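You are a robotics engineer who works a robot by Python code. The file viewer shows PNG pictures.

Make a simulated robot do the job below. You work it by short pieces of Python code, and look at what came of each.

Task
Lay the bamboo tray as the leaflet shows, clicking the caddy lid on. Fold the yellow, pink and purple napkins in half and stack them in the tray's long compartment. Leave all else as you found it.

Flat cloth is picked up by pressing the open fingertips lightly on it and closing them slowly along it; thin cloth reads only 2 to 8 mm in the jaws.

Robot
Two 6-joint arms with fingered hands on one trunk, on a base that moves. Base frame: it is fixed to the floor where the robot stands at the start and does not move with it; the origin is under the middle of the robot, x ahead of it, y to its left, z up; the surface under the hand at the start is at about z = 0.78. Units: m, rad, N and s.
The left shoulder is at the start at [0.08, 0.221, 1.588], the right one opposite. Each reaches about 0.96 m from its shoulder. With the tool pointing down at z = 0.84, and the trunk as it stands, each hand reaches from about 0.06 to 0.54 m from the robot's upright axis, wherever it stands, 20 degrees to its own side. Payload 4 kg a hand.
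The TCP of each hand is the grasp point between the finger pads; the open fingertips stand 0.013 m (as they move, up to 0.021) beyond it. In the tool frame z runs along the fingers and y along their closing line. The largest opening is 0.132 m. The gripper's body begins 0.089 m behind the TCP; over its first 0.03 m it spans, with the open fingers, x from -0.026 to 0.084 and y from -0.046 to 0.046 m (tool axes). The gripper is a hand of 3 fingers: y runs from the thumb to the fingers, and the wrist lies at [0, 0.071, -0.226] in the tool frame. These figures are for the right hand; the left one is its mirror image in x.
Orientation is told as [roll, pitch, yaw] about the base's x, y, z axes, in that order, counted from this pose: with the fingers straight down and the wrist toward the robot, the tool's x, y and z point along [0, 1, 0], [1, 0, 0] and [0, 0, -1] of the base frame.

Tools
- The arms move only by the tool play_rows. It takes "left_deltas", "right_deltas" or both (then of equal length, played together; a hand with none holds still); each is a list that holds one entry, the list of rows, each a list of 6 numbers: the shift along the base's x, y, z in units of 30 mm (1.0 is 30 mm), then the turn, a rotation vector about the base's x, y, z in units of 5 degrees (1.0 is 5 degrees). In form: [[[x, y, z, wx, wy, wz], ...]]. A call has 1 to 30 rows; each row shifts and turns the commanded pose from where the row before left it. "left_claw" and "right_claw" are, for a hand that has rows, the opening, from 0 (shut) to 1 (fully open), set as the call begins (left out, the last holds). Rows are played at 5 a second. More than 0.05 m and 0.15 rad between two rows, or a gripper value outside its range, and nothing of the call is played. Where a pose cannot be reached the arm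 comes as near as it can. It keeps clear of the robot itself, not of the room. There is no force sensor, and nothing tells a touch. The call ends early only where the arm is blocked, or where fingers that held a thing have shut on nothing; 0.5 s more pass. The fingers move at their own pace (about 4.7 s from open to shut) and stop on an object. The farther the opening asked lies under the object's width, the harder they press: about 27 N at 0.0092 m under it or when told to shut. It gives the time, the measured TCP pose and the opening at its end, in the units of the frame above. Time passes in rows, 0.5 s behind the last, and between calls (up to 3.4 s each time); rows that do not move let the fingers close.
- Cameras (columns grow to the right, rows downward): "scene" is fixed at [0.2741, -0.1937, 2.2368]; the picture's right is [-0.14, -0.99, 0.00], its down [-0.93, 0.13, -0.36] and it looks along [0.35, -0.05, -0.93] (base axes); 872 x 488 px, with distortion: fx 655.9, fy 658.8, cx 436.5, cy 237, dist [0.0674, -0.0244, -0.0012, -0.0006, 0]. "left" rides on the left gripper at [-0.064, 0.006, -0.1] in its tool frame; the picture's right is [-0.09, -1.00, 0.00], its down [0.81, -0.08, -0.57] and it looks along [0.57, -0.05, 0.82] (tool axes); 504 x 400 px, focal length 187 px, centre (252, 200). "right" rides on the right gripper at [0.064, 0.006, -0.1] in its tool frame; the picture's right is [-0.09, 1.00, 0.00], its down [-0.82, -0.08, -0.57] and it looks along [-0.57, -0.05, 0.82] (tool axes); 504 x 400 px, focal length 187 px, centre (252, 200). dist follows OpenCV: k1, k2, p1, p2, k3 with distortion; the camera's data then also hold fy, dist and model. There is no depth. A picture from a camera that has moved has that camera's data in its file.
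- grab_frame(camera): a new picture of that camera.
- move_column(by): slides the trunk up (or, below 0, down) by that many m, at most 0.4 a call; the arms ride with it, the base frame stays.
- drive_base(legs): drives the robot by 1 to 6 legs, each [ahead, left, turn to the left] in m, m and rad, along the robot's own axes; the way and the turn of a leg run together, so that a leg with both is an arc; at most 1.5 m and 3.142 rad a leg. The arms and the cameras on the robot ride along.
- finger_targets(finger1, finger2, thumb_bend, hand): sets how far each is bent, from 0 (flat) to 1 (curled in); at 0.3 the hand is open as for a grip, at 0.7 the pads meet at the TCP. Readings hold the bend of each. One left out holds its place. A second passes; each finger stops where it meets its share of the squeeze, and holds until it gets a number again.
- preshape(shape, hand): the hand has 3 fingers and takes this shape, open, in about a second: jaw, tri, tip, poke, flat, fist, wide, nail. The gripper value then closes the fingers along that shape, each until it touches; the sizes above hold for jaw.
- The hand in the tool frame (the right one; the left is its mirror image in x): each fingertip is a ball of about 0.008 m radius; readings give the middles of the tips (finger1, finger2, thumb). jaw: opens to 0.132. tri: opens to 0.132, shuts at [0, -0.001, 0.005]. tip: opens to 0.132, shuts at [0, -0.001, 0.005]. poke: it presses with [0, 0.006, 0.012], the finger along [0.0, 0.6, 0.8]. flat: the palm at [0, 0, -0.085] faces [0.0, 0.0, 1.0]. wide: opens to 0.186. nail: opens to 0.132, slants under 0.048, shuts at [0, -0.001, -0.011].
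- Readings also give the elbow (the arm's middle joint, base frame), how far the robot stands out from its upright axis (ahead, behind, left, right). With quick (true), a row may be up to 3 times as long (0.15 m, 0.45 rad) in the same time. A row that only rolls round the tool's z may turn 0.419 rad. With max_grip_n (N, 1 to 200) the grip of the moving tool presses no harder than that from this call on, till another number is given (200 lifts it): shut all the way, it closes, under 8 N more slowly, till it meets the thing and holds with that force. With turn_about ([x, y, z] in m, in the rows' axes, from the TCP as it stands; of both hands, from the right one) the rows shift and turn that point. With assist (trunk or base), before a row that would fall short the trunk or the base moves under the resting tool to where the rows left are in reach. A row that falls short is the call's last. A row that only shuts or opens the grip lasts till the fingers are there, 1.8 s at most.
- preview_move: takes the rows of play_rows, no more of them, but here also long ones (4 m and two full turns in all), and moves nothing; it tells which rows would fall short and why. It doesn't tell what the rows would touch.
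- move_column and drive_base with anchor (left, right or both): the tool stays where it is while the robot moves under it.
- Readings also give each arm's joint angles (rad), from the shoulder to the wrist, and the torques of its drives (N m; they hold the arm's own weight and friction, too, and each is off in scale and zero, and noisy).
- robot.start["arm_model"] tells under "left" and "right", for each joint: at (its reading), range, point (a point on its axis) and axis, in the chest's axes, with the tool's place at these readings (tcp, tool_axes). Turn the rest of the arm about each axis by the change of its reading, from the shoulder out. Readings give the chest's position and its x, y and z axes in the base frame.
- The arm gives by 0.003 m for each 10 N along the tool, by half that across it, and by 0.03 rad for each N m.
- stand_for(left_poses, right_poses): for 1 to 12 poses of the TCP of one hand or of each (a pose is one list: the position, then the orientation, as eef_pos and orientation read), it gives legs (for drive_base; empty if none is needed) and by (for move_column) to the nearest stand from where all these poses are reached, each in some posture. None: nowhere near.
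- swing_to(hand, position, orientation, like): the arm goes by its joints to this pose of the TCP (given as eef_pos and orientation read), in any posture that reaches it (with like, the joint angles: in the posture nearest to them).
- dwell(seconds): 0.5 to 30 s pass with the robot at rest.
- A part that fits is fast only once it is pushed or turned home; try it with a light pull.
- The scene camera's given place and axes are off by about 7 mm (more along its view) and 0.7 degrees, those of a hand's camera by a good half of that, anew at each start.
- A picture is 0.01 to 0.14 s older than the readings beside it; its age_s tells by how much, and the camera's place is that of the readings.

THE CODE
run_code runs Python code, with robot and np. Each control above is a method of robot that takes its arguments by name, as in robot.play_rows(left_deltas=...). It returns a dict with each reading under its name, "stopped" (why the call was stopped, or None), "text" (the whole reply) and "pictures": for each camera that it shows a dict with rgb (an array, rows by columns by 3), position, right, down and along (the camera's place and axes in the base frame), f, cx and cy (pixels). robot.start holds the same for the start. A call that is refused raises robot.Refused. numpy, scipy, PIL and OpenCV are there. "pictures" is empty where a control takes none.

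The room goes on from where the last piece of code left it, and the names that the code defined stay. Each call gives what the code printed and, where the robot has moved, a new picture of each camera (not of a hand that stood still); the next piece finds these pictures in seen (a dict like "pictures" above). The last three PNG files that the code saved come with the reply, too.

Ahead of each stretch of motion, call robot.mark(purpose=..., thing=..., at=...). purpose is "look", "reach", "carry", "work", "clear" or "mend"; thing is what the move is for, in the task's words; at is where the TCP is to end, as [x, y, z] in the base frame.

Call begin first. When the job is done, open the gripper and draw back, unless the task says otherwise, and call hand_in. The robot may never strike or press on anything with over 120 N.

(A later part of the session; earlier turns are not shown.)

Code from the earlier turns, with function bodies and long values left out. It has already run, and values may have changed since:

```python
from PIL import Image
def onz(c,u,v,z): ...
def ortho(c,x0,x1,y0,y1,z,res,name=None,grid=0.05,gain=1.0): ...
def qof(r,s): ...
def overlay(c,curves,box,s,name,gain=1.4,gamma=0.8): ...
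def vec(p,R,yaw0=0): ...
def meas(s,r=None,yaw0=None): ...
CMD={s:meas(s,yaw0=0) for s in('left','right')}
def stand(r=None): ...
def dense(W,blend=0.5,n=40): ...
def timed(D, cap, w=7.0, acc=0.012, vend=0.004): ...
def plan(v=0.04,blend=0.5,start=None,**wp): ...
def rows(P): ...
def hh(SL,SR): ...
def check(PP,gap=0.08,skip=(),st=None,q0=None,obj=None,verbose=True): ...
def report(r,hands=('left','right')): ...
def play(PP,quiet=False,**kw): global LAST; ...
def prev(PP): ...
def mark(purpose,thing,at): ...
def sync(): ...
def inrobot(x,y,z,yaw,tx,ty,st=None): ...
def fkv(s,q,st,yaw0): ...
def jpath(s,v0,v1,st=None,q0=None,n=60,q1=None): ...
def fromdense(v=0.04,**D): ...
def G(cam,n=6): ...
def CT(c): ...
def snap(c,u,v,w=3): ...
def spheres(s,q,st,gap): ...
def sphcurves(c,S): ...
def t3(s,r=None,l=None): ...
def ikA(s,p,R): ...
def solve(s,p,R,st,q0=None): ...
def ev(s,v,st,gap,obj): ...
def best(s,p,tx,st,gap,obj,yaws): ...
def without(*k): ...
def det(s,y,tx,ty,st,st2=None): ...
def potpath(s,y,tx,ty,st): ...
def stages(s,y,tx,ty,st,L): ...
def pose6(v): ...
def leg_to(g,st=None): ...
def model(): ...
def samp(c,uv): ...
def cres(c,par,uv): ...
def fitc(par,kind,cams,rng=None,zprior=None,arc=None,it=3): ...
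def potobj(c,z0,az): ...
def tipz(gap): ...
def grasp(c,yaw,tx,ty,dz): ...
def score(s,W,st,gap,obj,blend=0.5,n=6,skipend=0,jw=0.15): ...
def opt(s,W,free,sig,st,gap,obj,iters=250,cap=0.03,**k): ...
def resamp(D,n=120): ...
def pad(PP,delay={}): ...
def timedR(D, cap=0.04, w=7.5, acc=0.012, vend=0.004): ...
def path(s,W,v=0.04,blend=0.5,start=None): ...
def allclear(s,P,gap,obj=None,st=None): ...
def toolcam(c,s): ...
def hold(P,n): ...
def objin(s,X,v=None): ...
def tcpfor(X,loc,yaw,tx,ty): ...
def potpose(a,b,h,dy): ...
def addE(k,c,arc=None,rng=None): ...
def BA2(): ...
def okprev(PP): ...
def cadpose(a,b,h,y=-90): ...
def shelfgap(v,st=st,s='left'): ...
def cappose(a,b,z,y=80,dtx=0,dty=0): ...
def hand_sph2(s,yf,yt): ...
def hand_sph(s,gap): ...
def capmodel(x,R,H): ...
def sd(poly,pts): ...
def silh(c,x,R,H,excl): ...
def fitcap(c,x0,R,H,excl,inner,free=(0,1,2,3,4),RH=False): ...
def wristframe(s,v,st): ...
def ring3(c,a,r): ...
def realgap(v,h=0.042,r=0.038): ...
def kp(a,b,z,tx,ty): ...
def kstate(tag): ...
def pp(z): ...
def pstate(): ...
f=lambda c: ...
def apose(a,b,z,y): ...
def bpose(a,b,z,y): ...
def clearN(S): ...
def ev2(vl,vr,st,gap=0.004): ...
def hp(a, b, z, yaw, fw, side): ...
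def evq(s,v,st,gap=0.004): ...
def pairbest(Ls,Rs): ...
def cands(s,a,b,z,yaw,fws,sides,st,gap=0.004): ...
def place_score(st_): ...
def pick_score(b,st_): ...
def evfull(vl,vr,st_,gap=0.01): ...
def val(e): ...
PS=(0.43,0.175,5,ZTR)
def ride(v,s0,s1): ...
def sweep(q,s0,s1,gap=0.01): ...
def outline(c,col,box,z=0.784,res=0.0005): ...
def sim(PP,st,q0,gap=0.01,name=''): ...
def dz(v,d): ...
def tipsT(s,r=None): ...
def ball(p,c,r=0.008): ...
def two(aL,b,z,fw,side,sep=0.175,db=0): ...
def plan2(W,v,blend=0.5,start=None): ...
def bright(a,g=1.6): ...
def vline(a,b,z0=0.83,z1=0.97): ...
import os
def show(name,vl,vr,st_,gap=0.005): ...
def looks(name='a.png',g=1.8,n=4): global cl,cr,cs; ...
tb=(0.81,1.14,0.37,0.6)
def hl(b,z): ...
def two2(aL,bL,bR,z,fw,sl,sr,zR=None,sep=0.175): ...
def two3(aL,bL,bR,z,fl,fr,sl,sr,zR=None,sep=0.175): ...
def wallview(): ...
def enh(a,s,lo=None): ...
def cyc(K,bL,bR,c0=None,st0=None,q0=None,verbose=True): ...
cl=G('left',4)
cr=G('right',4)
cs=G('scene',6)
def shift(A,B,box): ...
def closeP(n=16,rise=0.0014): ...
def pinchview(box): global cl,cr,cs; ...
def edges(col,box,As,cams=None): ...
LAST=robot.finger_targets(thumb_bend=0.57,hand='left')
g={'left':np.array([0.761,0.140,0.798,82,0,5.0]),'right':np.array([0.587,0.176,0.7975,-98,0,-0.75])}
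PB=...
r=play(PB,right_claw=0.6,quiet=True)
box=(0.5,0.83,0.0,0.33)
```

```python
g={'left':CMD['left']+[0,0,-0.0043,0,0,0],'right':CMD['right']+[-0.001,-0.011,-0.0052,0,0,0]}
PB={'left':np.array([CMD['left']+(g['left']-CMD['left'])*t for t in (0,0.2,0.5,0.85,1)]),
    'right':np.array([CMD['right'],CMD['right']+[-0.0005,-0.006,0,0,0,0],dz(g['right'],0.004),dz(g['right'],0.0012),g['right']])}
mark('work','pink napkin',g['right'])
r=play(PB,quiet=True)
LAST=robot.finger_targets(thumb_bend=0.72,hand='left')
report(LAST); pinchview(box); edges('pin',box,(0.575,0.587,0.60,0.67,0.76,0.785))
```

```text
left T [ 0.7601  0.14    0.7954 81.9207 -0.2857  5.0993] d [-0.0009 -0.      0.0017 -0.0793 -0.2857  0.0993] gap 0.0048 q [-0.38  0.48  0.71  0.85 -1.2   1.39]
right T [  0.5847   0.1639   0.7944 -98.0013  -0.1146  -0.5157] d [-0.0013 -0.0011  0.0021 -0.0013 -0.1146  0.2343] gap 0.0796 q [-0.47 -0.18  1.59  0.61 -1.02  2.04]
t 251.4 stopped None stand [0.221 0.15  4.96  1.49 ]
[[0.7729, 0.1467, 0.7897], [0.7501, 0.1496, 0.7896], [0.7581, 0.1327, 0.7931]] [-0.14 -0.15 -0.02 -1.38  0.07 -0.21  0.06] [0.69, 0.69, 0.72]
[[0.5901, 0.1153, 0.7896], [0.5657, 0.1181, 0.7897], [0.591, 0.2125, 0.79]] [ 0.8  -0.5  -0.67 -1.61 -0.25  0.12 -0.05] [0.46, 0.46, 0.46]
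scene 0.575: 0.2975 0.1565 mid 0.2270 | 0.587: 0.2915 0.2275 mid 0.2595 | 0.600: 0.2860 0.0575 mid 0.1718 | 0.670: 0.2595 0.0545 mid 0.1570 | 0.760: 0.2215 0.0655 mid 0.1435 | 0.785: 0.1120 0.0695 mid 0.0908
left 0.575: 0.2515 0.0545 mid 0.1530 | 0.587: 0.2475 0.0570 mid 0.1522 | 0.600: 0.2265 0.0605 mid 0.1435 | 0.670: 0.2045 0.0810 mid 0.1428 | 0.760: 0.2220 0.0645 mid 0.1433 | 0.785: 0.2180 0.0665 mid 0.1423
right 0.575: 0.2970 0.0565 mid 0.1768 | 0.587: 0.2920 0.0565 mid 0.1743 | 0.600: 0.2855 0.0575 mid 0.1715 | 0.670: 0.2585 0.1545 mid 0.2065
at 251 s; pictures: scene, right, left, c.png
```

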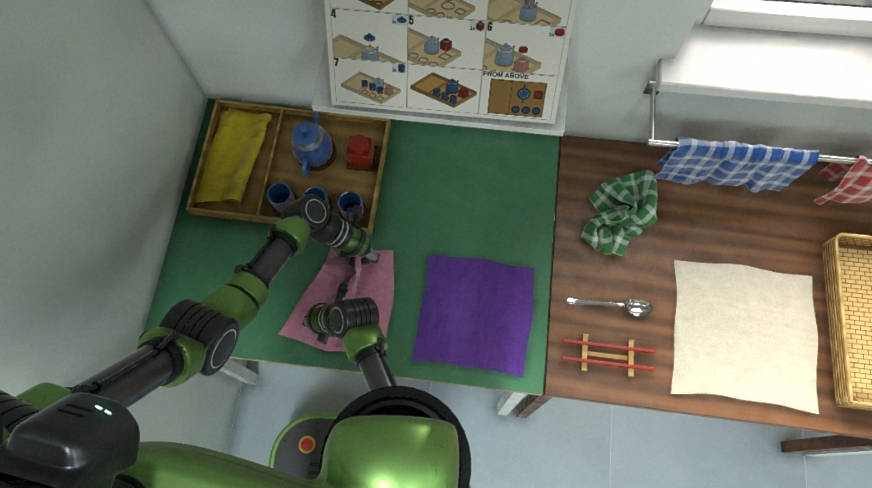

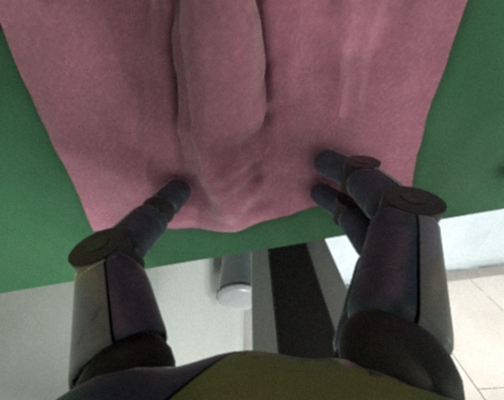

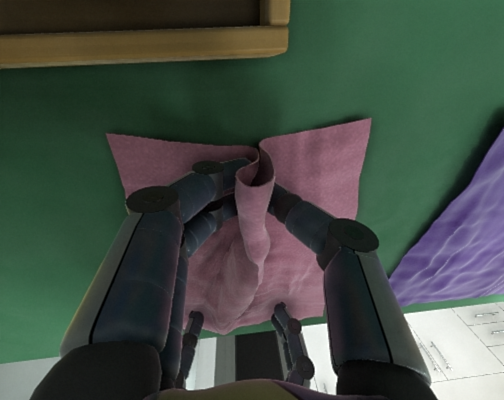

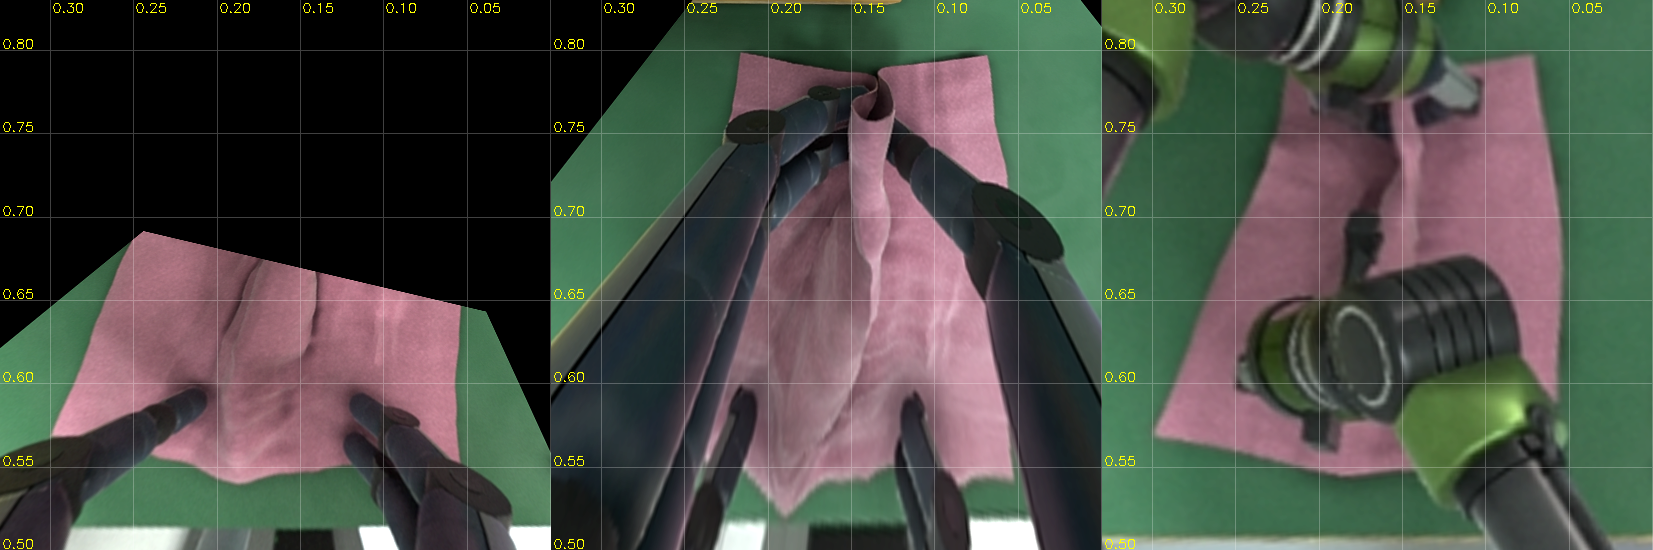

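```python
zz=np.r_[0,np.interp(np.arange(1,14),[0,6,13],[0,0.001,0.0014]),0.0014]
PB={'right':np.array([dz(CMD['right'],d) for d in zz])}
r=play(PB,right_claw=0.0,quiet=True); report(r); pinchview(box); edges('pin',box,(0.575,0.587,0.60,0.67,0.76,0.785))
```

```text
time_s: 255.4
left_eef_pos: [0.7708, -0.0573, 0.7953]
left_orientation: [-0.003, 0.089, 1.175]
left_finger_gap: 0.0044
left_shape: fingers
left_bend: [0.69, 0.69, 0.72]
left_fingertips: [[-0.0117, 0.009, 0.005], [0.0112, 0.0086, 0.005], [-0.0002, -0.006, 0.0032]]
left_joint angles: [-0.377, 0.482, 0.0, 0.712, 0.85, -1.201, 1.393]
left_joint torques: [0.41, 16.2, 0.64, 8.81, 0.39, -0.17, 0.19]
left_elbow: [0.544, 0.185, 1.174]
right_eef_pos: [0.6075, 0.011, 0.7953]
right_orientation: [-0.002, -0.007, -1.967]
right_finger_gap: 0.0136
right_shape: jaw
right_bend: [0.66, 0.7, 0.63]
right_fingertips: [[0.0111, 0.0144, 0.0062], [-0.0116, 0.0083, 0.0049], [-0.0011, -0.0215, 0.0041]]
right_joint angles: [-0.471, -0.18, 0.0, 1.59, 0.613, -1.016, 2.042]
right_joint torques: [0.9, 4.78, -1.38, 5.86, -0.32, -0.16, -0.15]
right_elbow: [0.264, -0.151, 1.113]
right joints allow a turn about the tool's z of: [0.524, -1.745]
trunk travel left (down, up): [-0.741, 0.099]
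robot x, y, heading: [0.2491, 0.0886, -0.17]
stands out: [0.63, 0.29, 0.31, 0.32]
chest position: [0.2522, 0.0891, 1.4897]
chest axes: [[0.9855, -0.1698, -0.0009], [0.1698, 0.9855, -0.0001], [0.0009, -0.0001, 1.0]]
stopped in row 3 (right hand): the held thing left the tool; the commanded pose is now the measured one
left T [ 0.7601  0.1402  0.7953 82.0302 -0.1714  5.0993] d [-0.0009  0.0002  0.0016  0.0302 -0.1714  0.0993] gap 0.0044 q [-0.38  0.48  0.71  0.85 -1.2   1.39]
right T [  0.5848   0.1648   0.7953 -98.0012  -0.1146  -0.4011] d [-0.0012 -0.0002  0.0016 -0.0012 -0.1146  0.3489] gap 0.0136 q [-0.47 -0.18  1.59  0.61 -1.02  2.04]
t 255.4 stopped stopped in row 3 (right hand): the held thing left the tool; the commanded pose is now the measured one stand [0.221 0.15  4.96  1.49 ]
[[0.7729, 0.147, 0.7896], [0.7502, 0.1498, 0.7895], [0.7594, 0.1339, 0.7926]] [-0.12  0.08  0.16 -1.11 -0.04 -0.12  0.03] [0.69, 0.69, 0.72]
[[0.5938, 0.149, 0.7892], [0.5722, 0.1582, 0.7905], [0.5867, 0.1862, 0.7911]] [ 1.67 -2.74 -0.47 -2.01 -0.82 -0.31 -0.04] [0.66, 0.7, 0.63]
scene 0.575: 0.2615 0.1680 mid 0.2147 | 0.587: 0.2595 0.2285 mid 0.2440 | 0.600: 0.2580 0.2400 mid 0.2490 | 0.670: 0.2450 0.0605 mid 0.1527 | 0.760: 0.2225 0.0670 mid 0.1448 | 0.785: 0.1120 0.0690 mid 0.0905
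left 0.575: 0.2520 0.0715 mid 0.1618 | 0.587: 0.2480 0.0700 mid 0.1590 | 0.600: 0.2425 0.0695 mid 0.1560 | 0.670: 0.2050 0.0815 mid 0.1433 | 0.760: 0.2215 0.0655 mid 0.1435 | 0.785: 0.2195 0.0670 mid 0.1433
right 0.575: 0.2615 0.0720 mid 0.1668 | 0.587: 0.2595 0.0705 mid 0.1650 | 0.600: 0.2575 0.0695 mid 0.1635 | 0.670: 0.2440 0.1540 mid 0.1990
at 255 s; pictures: scene, right, c.png
```

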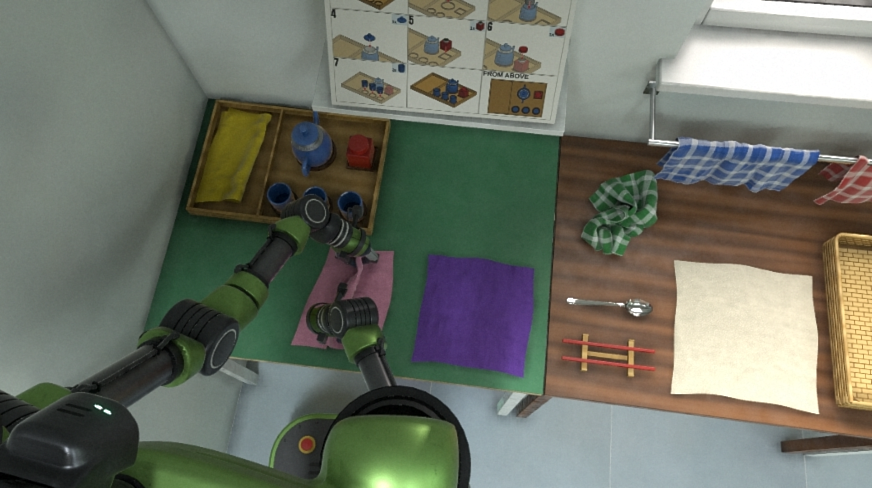

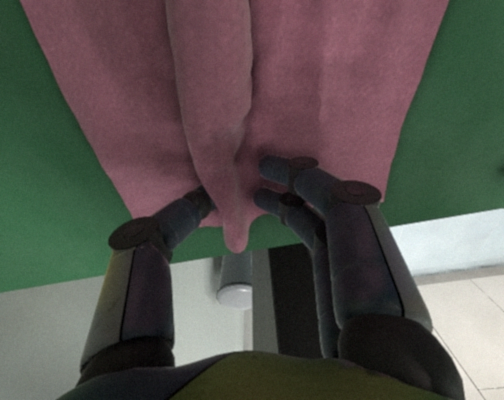

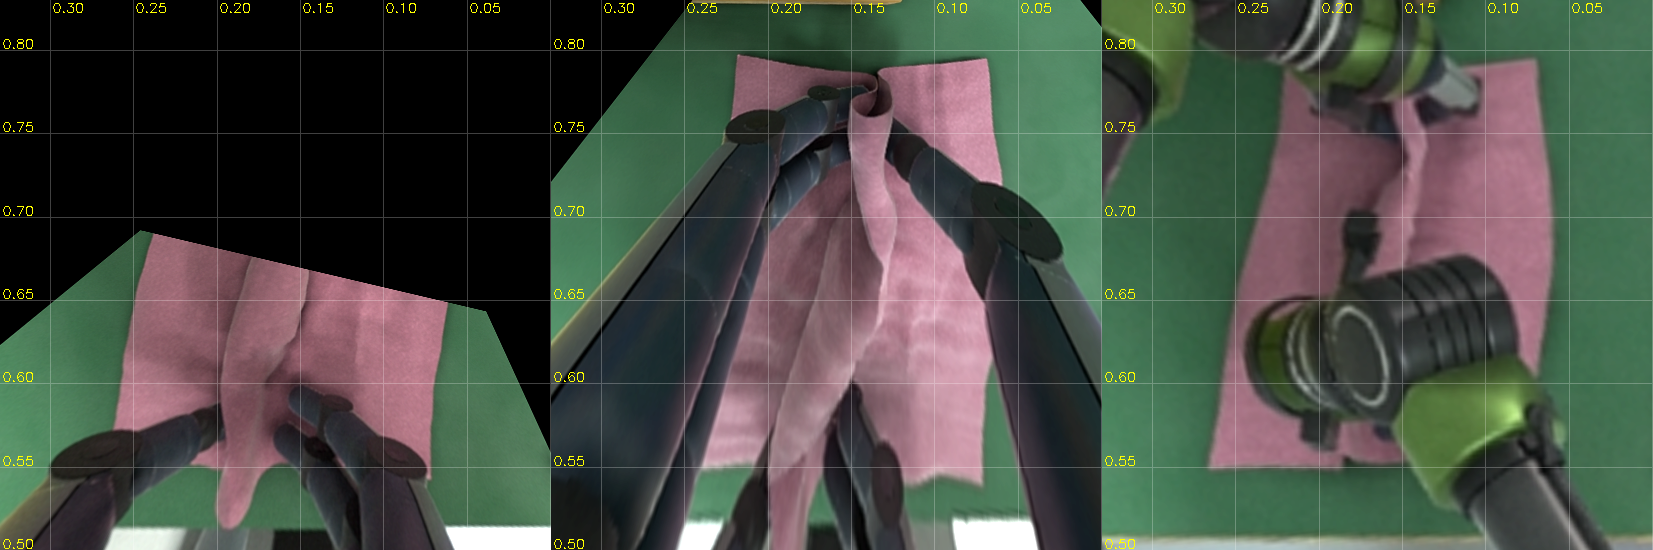

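```python
CMD['right']=meas('right')
g=CMD['right']+[0,0,0.0013,0,0,5.4]
r=play({'right':np.array([CMD['right']+(g-CMD['right'])*t for t in (0,0.55,1)])},quiet=True)
LAST=robot.finger_targets(finger1=0.695,finger2=0.70,thumb_bend=0.72,hand='right')
report(LAST); pinchview(box); edges('pin',box,(0.56,0.585,0.60,0.67,0.76,0.785))
```

```text
left T [ 0.76    0.1401  0.7954 81.9156 -0.1714  5.0993] d [-0.001   0.0001  0.0017 -0.0844 -0.1714  0.0993] gap 0.0044 q [-0.38  0.48  0.71  0.85 -1.2   1.39]
right T [  0.5849   0.164    0.7954 -98.0058   0.1143   4.9847] d [ 0.0001 -0.0008 -0.0012 -0.0046  0.2289 -0.0142] gap 0.0044 q [-0.41 -0.21  1.59  0.74 -0.99  1.92]
t 258.2 stopped None stand [0.221 0.15  4.96  1.49 ]
[[0.7728, 0.1468, 0.7897], [0.7501, 0.1497, 0.7896], [0.7594, 0.1338, 0.7927]] [-0.17  0.6   0.03 -1.8   0.07 -0.02 -0.04] [0.69, 0.69, 0.72]
[[0.5955, 0.1539, 0.7891], [0.5722, 0.16, 0.7898], [0.5856, 0.1696, 0.7934]] [ 0.87 -1.25 -0.23 -1.56 -0.25  0.06 -0.16] [0.69, 0.7, 0.72]
scene 0.560: 0.2475 0.1290 mid 0.1883 | 0.585: 0.2455 0.2150 mid 0.2303 | 0.600: 0.2455 0.2270 mid 0.2363 | 0.670: 0.2375 0.0640 mid 0.1507 | 0.760: 0.2220 0.0670 mid 0.1445 | 0.785: 0.2210 0.0680 mid 0.1445
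left 0.560: 0.2385 0.0770 mid 0.1578 | 0.585: 0.2480 0.0755 mid 0.1618 | 0.600: 0.2265 0.0745 mid 0.1505 | 0.670: 0.2050 0.0815 mid 0.1433 | 0.760: 0.2210 0.0655 mid 0.1433 | 0.785: 0.2205 0.0665 mid 0.1435
right 0.560: 0.1645 0.0775 mid 0.1210 | 0.585: 0.2455 0.0755 mid 0.1605 | 0.600: 0.2450 0.0750 mid 0.1600 | 0.670: 0.2370 0.1530 mid 0.1950
at 258 s; pictures: scene, right, c.png
```

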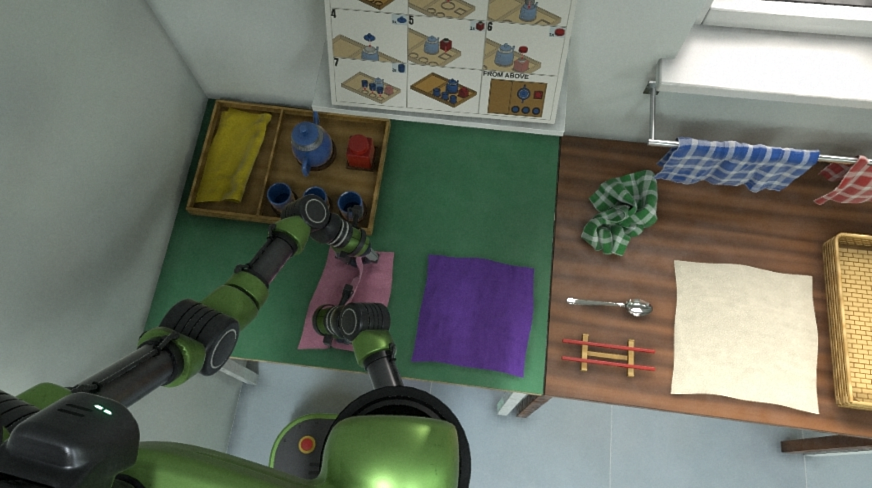

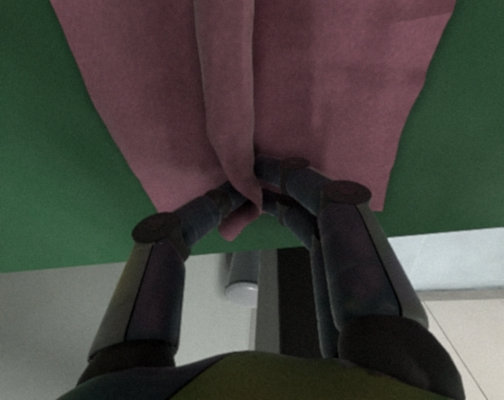

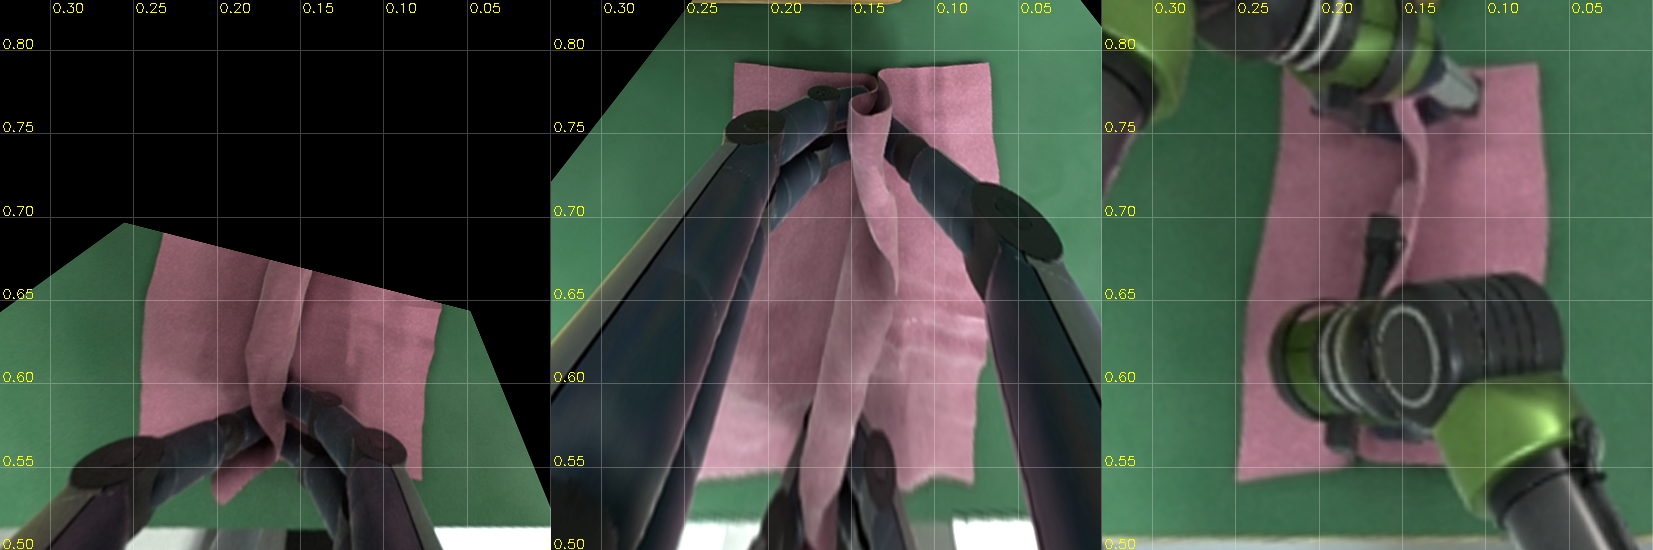

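```python
report(LAST)
st=stand(); q0={s:qof(LAST,s) for s in CMD}
SEP=float(np.linalg.norm(meas('left')[:2]-meas('right')[:2])); print(SEP)
def hold2(aL,bL,bR,z,fl,fr,sl,sr,yaw=0,zR=None):
    return hp(aL,bL,z,90+yaw,fl,sl),hp(aL-np.sqrt(SEP**2-(bL-bR)**2),bR,z if zR is None else zR,-90+yaw,fr,sr)
W=[hold2(0.761,0.143,0.163,0.85,1,1,2,6,-7),hold2(0.765,0.19,0.195,0.935,5,6,14,14,-2),hold2(0.78,0.38,0.38,0.94,10,12,28,28),hold2(0.80,0.47,0.47,0.935,12,15,36,35)]
PL=plan2(W,[0.016,0.022,0.03,0.03]); 
PL={s:np.vstack([P[:1],dz(P[0],0.0003)[None],dz(P[0],0.0006)[None],P[1:]]) for s,P in PL.items()}
q=sim(PL,st,q0,0.005,'lift'); print(okprev(PL),sweep(q,st,PS),[ride(PL[s][-1],st,PS).round(3).tolist() for s in PL])
print(np.linalg.norm(PL['left'][:,:3]-PL['right'][:,:3],axis=1).round(4))
```

```text
left T [ 0.76    0.1401  0.7954 81.9156 -0.1714  5.0993] d [-0.001   0.0001  0.0017 -0.0844 -0.1714  0.0993] gap 0.0044 q [-0.38  0.48  0.71  0.85 -1.2   1.39]
right T [  0.5849   0.164    0.7954 -98.0058   0.1143   4.9847] d [ 0.0001 -0.0008 -0.0012 -0.0046  0.2289 -0.0142] gap 0.0044 q [-0.41 -0.21  1.59  0.74 -0.99  1.92]
t 258.2 stopped None stand [0.221 0.15  4.96  1.49 ]
0.1767389317609451
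lift rows 21 l clr 0.047 r3@0 jm 0.39 err 0.0001 dq 0.11 | r clr 0.056 table@0 jm 0.62 err 0.0001 dq 0.09 hh 0.023@21
True (np.float64(0.05790780382726288), 'rail', 'left', np.float64(0.0)) [[1.009, 0.496, 0.935, 90.04, -12.0, -36.0], [0.832, 0.495, 0.935, -89.96, 15.0, 35.0]]
[0.1779 0.1779 0.1779 0.1777 0.1774 0.1771 0.1769 0.1767 0.1766 0.1766 0.1766 0.1767 0.1767 0.1767 0.1767 0.1767 0.1767 0.1767 0.1767 0.1767 0.1767 0.1767]
at 258 s; pictures: scene
```

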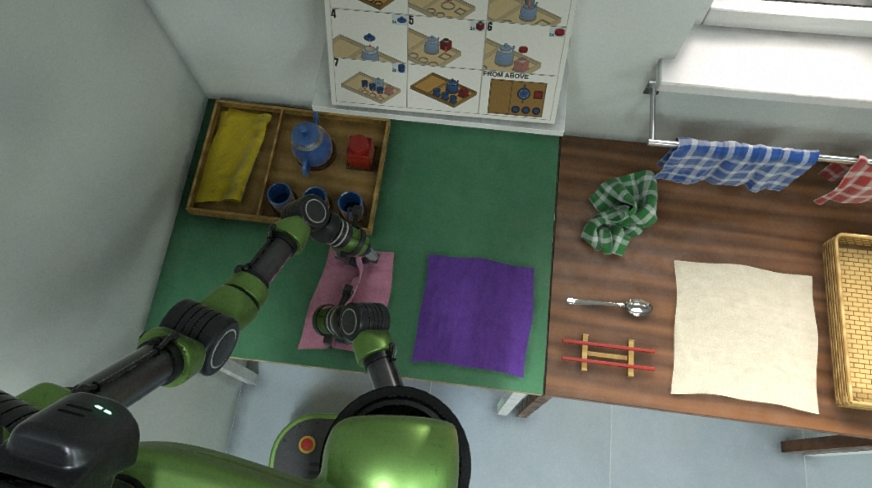

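```python
mark('work','pink napkin',CMD['left'])
for s in ('left','right'): LAST=robot.finger_targets(finger1=0.725,finger2=0.725,thumb_bend=0.725,hand=s)
for s in ('left','right'):
    T=tipsT(s); print(s,LAST[s+'_finger_gap'],LAST[s+'_bend'],np.linalg.norm(T[:2]-T[2],axis=1).round(4))
PL=plan2(W,[0.016,0.022,0.03,0.03])
if okprev(PL) and max(LAST['left_finger_gap'],LAST['right_finger_gap'])<0.009:
    mark('carry','pink napkin',W[-1][0]); r=play(PL); looks(g=1.7)
```

```text
left 0.0028 [0.71, 0.71, 0.72] [0.0184 0.0185]
right 0.0028 [0.71, 0.71, 0.72] [0.0174 0.0179]
left T [  0.7985   0.4704   0.9362  89.6847 -11.9913 -35.7163] d [-0.0015  0.0004  0.0012 -0.3153  0.0087  0.2837] gap 0.0024 q [-0.04  0.24  1.51  0.09 -1.56  1.46]
right T [  0.6233   0.4702   0.9327 -90.0883  15.159   34.7934] d [ 0.      0.0002 -0.0023 -0.0883  0.159  -0.2066] gap 0.0028 q [-0.86  0.14  1.39  1.15 -0.52  1.67]
t 264.3 stopped None stand [0.221 0.15  4.96  1.49 ]
at 265 s; pictures: scene, right, left, a.png
```

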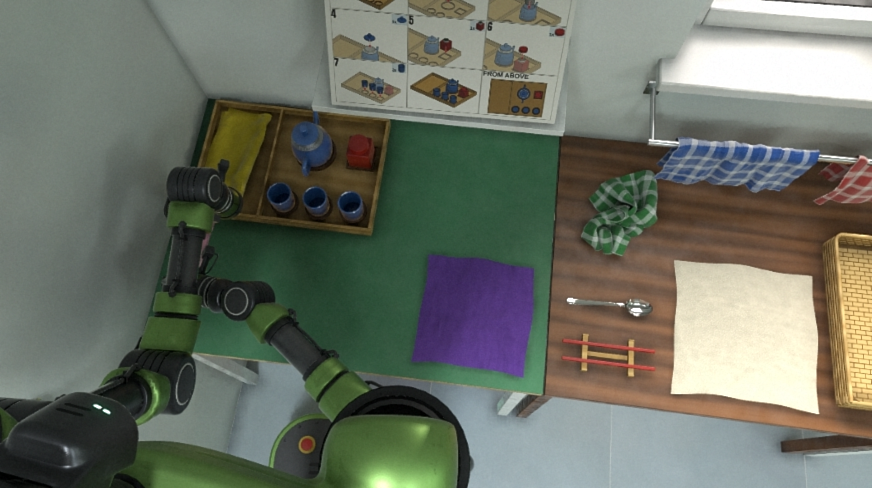

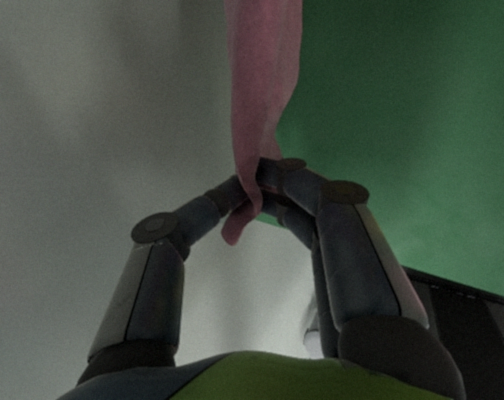

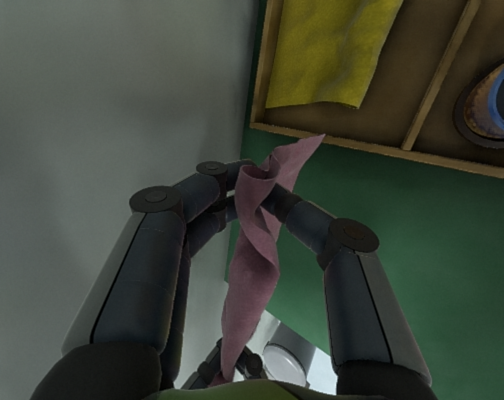

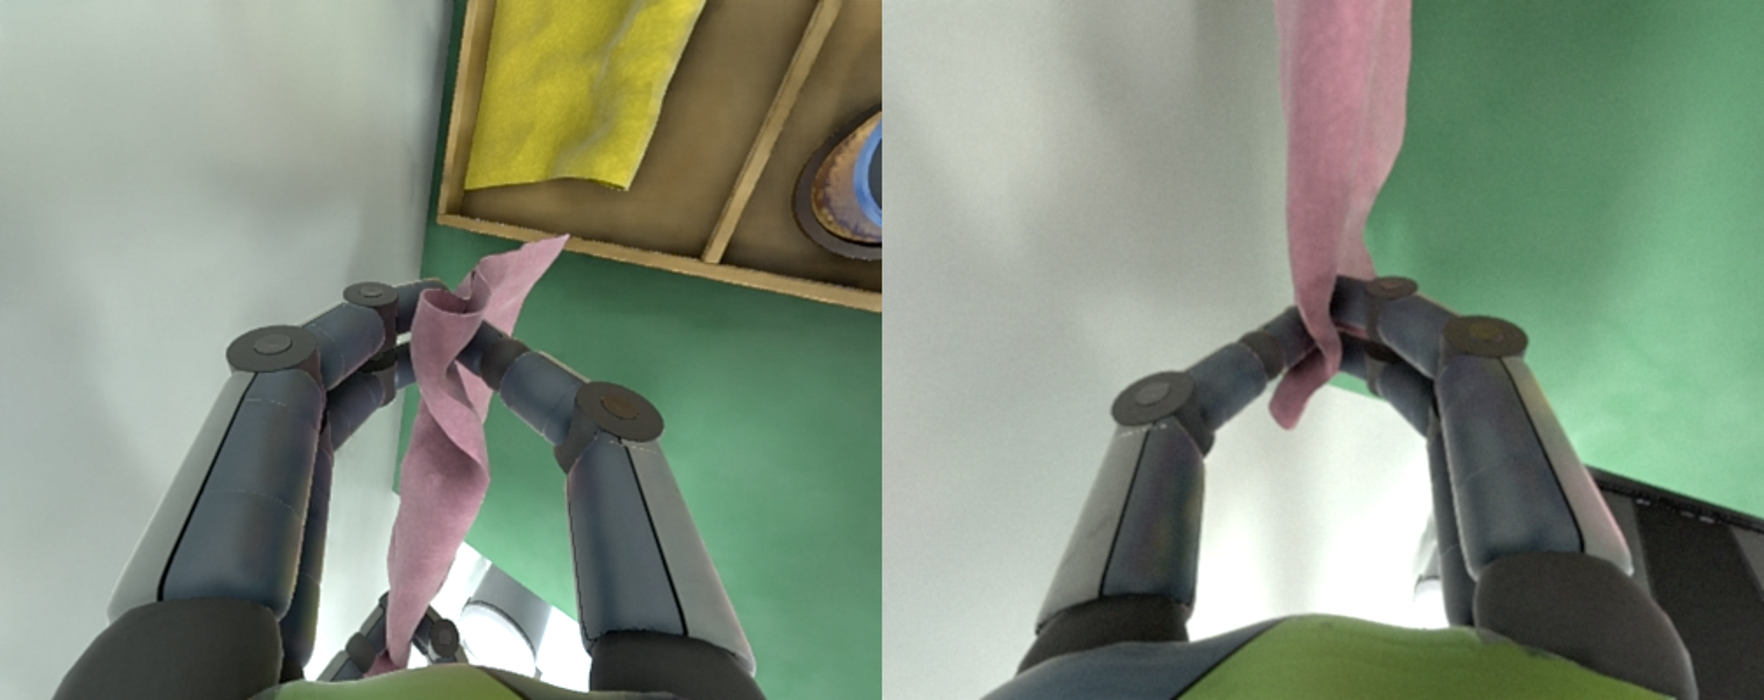

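```python
cL=CT(cl); print([onz(cL,569/1.75,235/1.75,z).round(3).tolist() for z in (0.85,0.86,0.87)])
mark('carry','pink napkin',[1.073,0.46,0.82])
LAST=robot.drive_base(legs=[leg_to(PS)]); print(LAST['stopped']); sync(); report(LAST)
st=stand(); q0={s:qof(LAST,s) for s in CMD}
W=[hold2(1.06,0.548,0.542,0.925,16,20,54,43),hold2(1.073,0.570,0.562,0.905,17,22,60,46),hold2(1.073,0.570,0.562,0.87,17,22,60,43,zR=0.875)]
PD=plan2(W,[0.02,0.014,0.009]); q=sim(PD,st,q0,0.005,'hang'); allclear('left',PD['left'],0.005); allclear('right',PD['right'],0.005)
ok=okprev(PD); print(ok)
```

```text
[[0.838, 0.459, 0.85], [0.838, 0.456, 0.86], [0.838, 0.454, 0.87]]
None
left T [  1.0016   0.4955   0.9379  89.8196 -12.0906 -35.7215] d [0. 0. 0. 0. 0. 0.] gap 0.0024 q [-0.04  0.24  1.51  0.09 -1.56  1.46]
right T [  0.8262   0.4945   0.9335 -89.8952  15.2591  34.7998] d [0. 0. 0. 0. 0. 0.] gap 0.0028 q [-0.86  0.14  1.39  1.14 -0.52  1.67]
t 266.6 stopped None stand [0.424 0.175 4.788 1.49 ]
hang rows 13 l clr 0.009 leftwall@11 jm 0.45 err 0.0002 dq 0.08 | r clr 0.017 leftwall@13 jm 0.37 err 0.0001 dq 0.15 hh 0.026@0
left rows 13 jmarg 0.45 {'leftwall': 0.009, 'back': 0.016, 'tray': 0.038}
right rows 13 jmarg 0.37 {'leftwall': 0.017, 'tray': 0.042}
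True
at 267 s; pictures: scene, right, left
```

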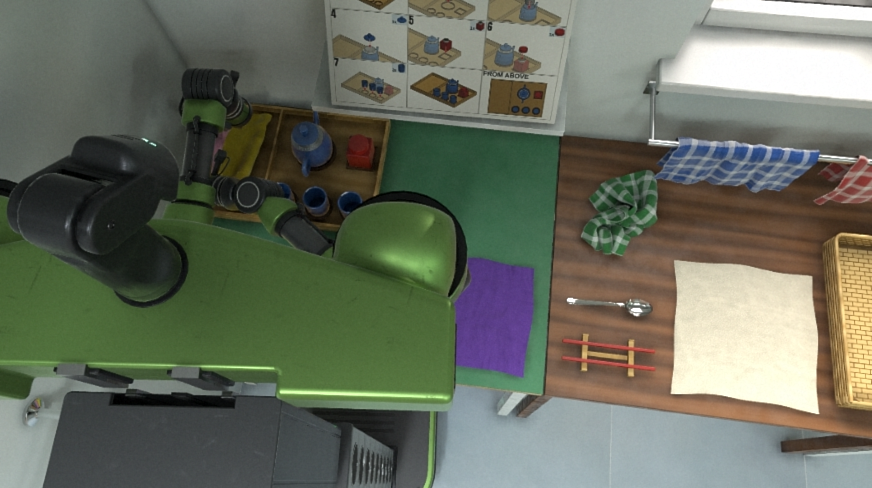

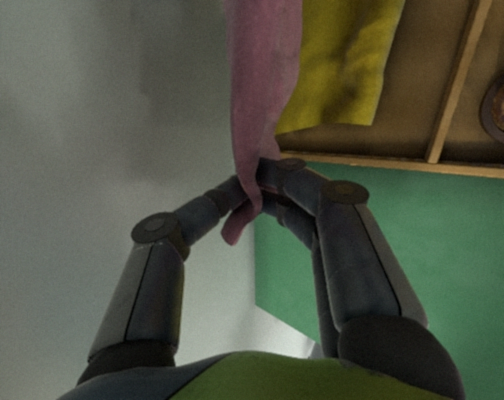

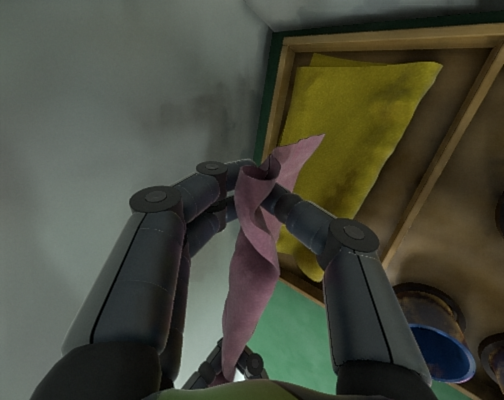

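```python
W=[hold2(1.058,0.548,0.542,0.925,16,20,54,43),hold2(1.071,0.570,0.562,0.905,17,22,60,46),hold2(1.071,0.570,0.562,0.87,17,22,60,43,zR=0.875)]
PD=plan2(W,[0.02,0.014,0.009])
def wallview():
    cL=CT(cl); cR=CT(cr); L=[hl(0.559,0.7915),hl(0.562,0.81),hl(0.571,0.81)]
    overlay(cL,L,(190,70,400,400),3,'a1.png',gain=2.2); overlay(cR,L,(170,0,380,330),3,'b1.png',gain=2.2)
    A=np.hstack([np.array(Image.open('a1.png')),np.array(Image.open('b1.png'))]); Image.fromarray(A).save('c.png'); os.remove('a1.png'); os.remove('b1.png')
if okprev(PD):
    mark('carry','pink napkin',W[-1][0]); r=play(PD); looks(g=2.2,n=8); wallview()
```

```text
left T [  1.0731   0.5705   0.869   89.6781 -16.8118 -59.8154] d [ 0.0021  0.0005 -0.001  -0.3219  0.1882  0.1846] gap 0.0024 q [-0.06  0.48  0.79 -0.39 -1.    1.61]
right T [  0.8961   0.5623   0.8747 -89.9866  22.0056  43.055 ] d [ 0.0017  0.0003 -0.0003  0.0134  0.0056  0.055 ] gap 0.0028 q [-0.83  0.56  0.45  2.29 -0.65  0.34]
t 270.8 stopped None stand [0.428 0.175 4.788 1.49 ]
at 271 s; pictures: scene, right, left, a.png, c.png
```

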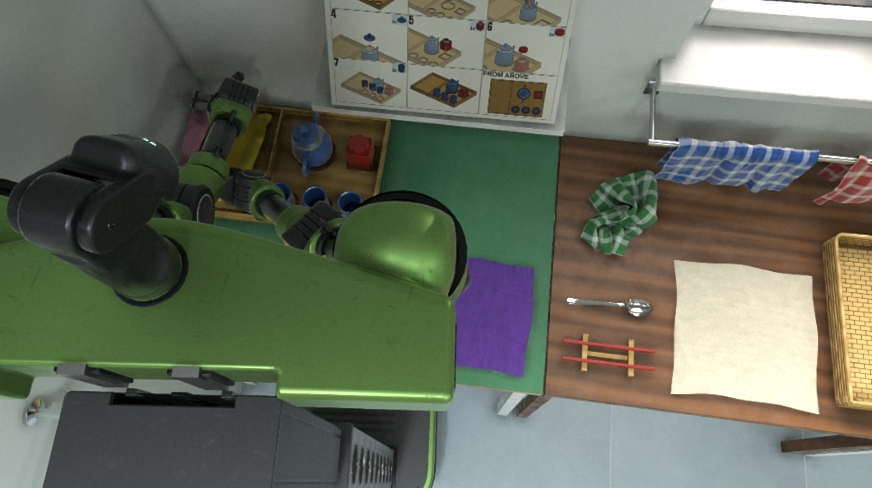

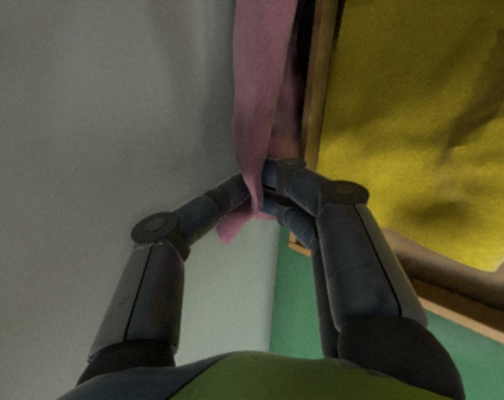

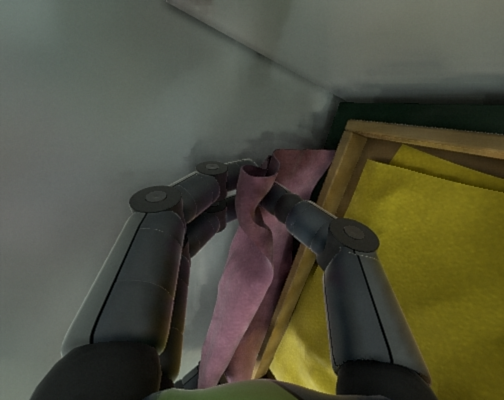

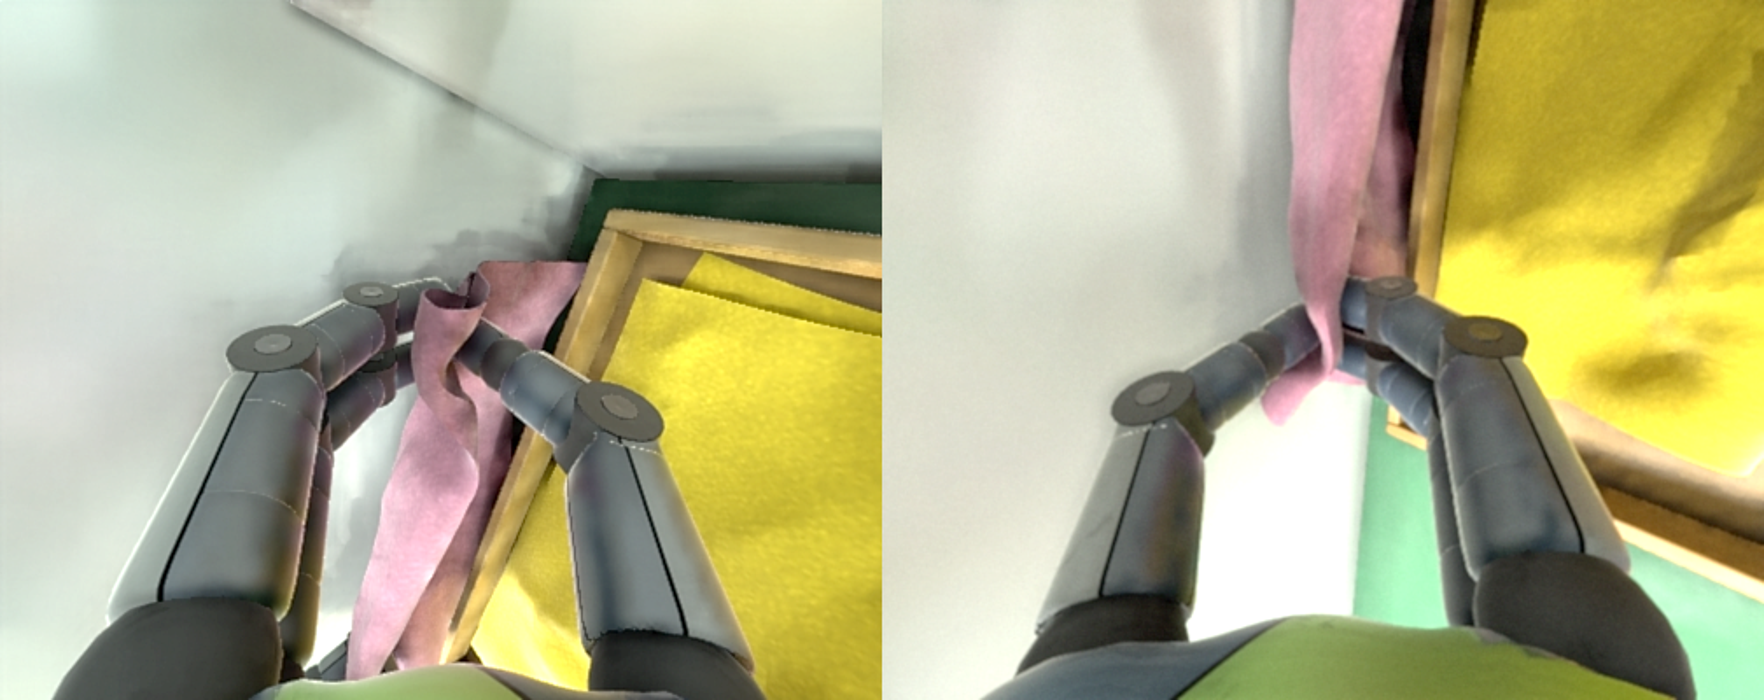

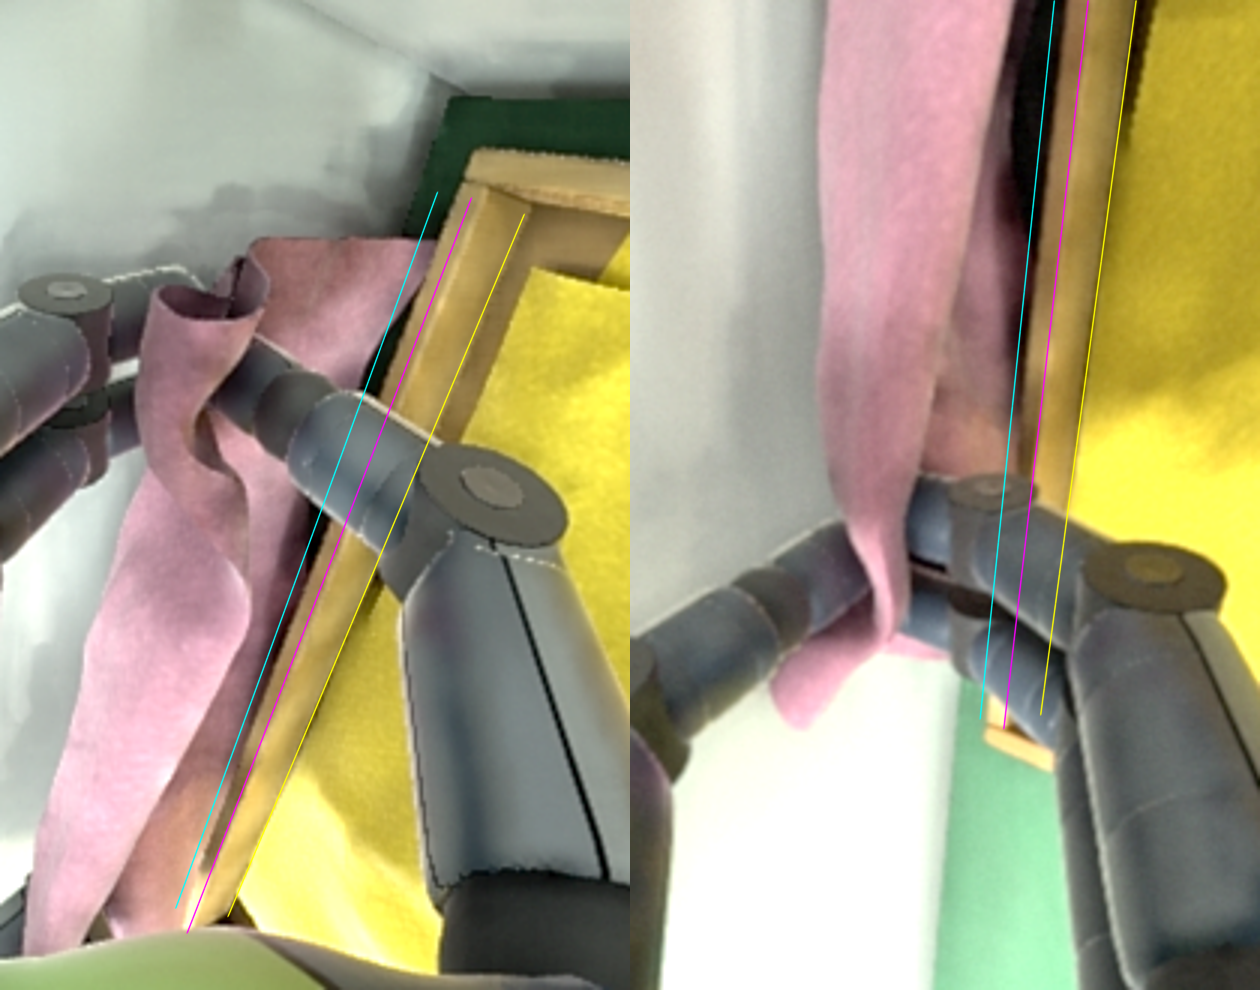

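```python
st=stand(); q0={s:qof(LAST,s) for s in CMD}
W=[hold2(1.07,0.553,0.548,0.861,17,21,55,38,zR=0.868),hold2(1.07,0.522,0.52,0.852,16,19,48,33,zR=0.856),hold2(1.07,0.49,0.49,0.841,16,18,41,27,zR=0.843),hold2(1.07,0.472,0.472,0.831,15,17,35,23,zR=0.834),hold2(1.07,0.461,0.461,0.821,15,16,30,19,zR=0.826)]
PD=plan2(W,[0.009,0.012,0.012,0.011,0.008]); q=sim(PD,st,q0,0.005,'lay'); allclear('left',PD['left'],0.005); allclear('right',PD['right'],0.005)
def topv(): Image.fromarray(np.hstack([ortho(CT(c),*tb,ZV,0.0005,grid=0.05,gain=1.6) for c in (cl,cr,cs)])).save('c.png')
ZV=0.80
if okprev(PD):
    mark('carry','pink napkin',W[-1][0]); r=play(PD); looks(g=1.8,n=8); topv()
```

```text
lay rows 17 l clr 0.009 leftwall@0 jm 0.76 err 0.0002 dq 0.04 | r clr 0.017 leftwall@0 jm 0.43 err 0.0002 dq 0.10 hh 0.028@17
left rows 17 jmarg 0.76 {'leftwall': 0.009, 'tray': 0.014, 'back': 0.018, 'top': 0.021, 'lid': 0.036, 'strainer': 0.037, 'pot3': 0.041, 'collar': 0.042, 'pot2': 0.043, 'pot': 0.044}
right rows 17 jmarg 0.43 {'tray': 0.017, 'leftwall': 0.017, 'r1': 0.018, 'top': 0.024}
left T [  1.0719   0.4617   0.8204  89.6896 -15.0924 -30.0097] d [ 0.0019  0.0007 -0.0006 -0.3104 -0.0924 -0.0097] gap 0.0024 q [-0.07  0.47  0.82  0.21 -1.07  1.38]
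right T [  0.8948   0.4602   0.8262 -89.9994  15.7957  18.928 ] d [ 0.0015 -0.0008  0.0002  0.0006 -0.2043 -0.072 ] gap 0.0028 q [-0.77  0.34  0.92  1.06 -0.51  1.56]
t 274.8 stopped None stand [0.427 0.175 4.788 1.49 ]
at 275 s; pictures: scene, right, left, a.png, c.png
```

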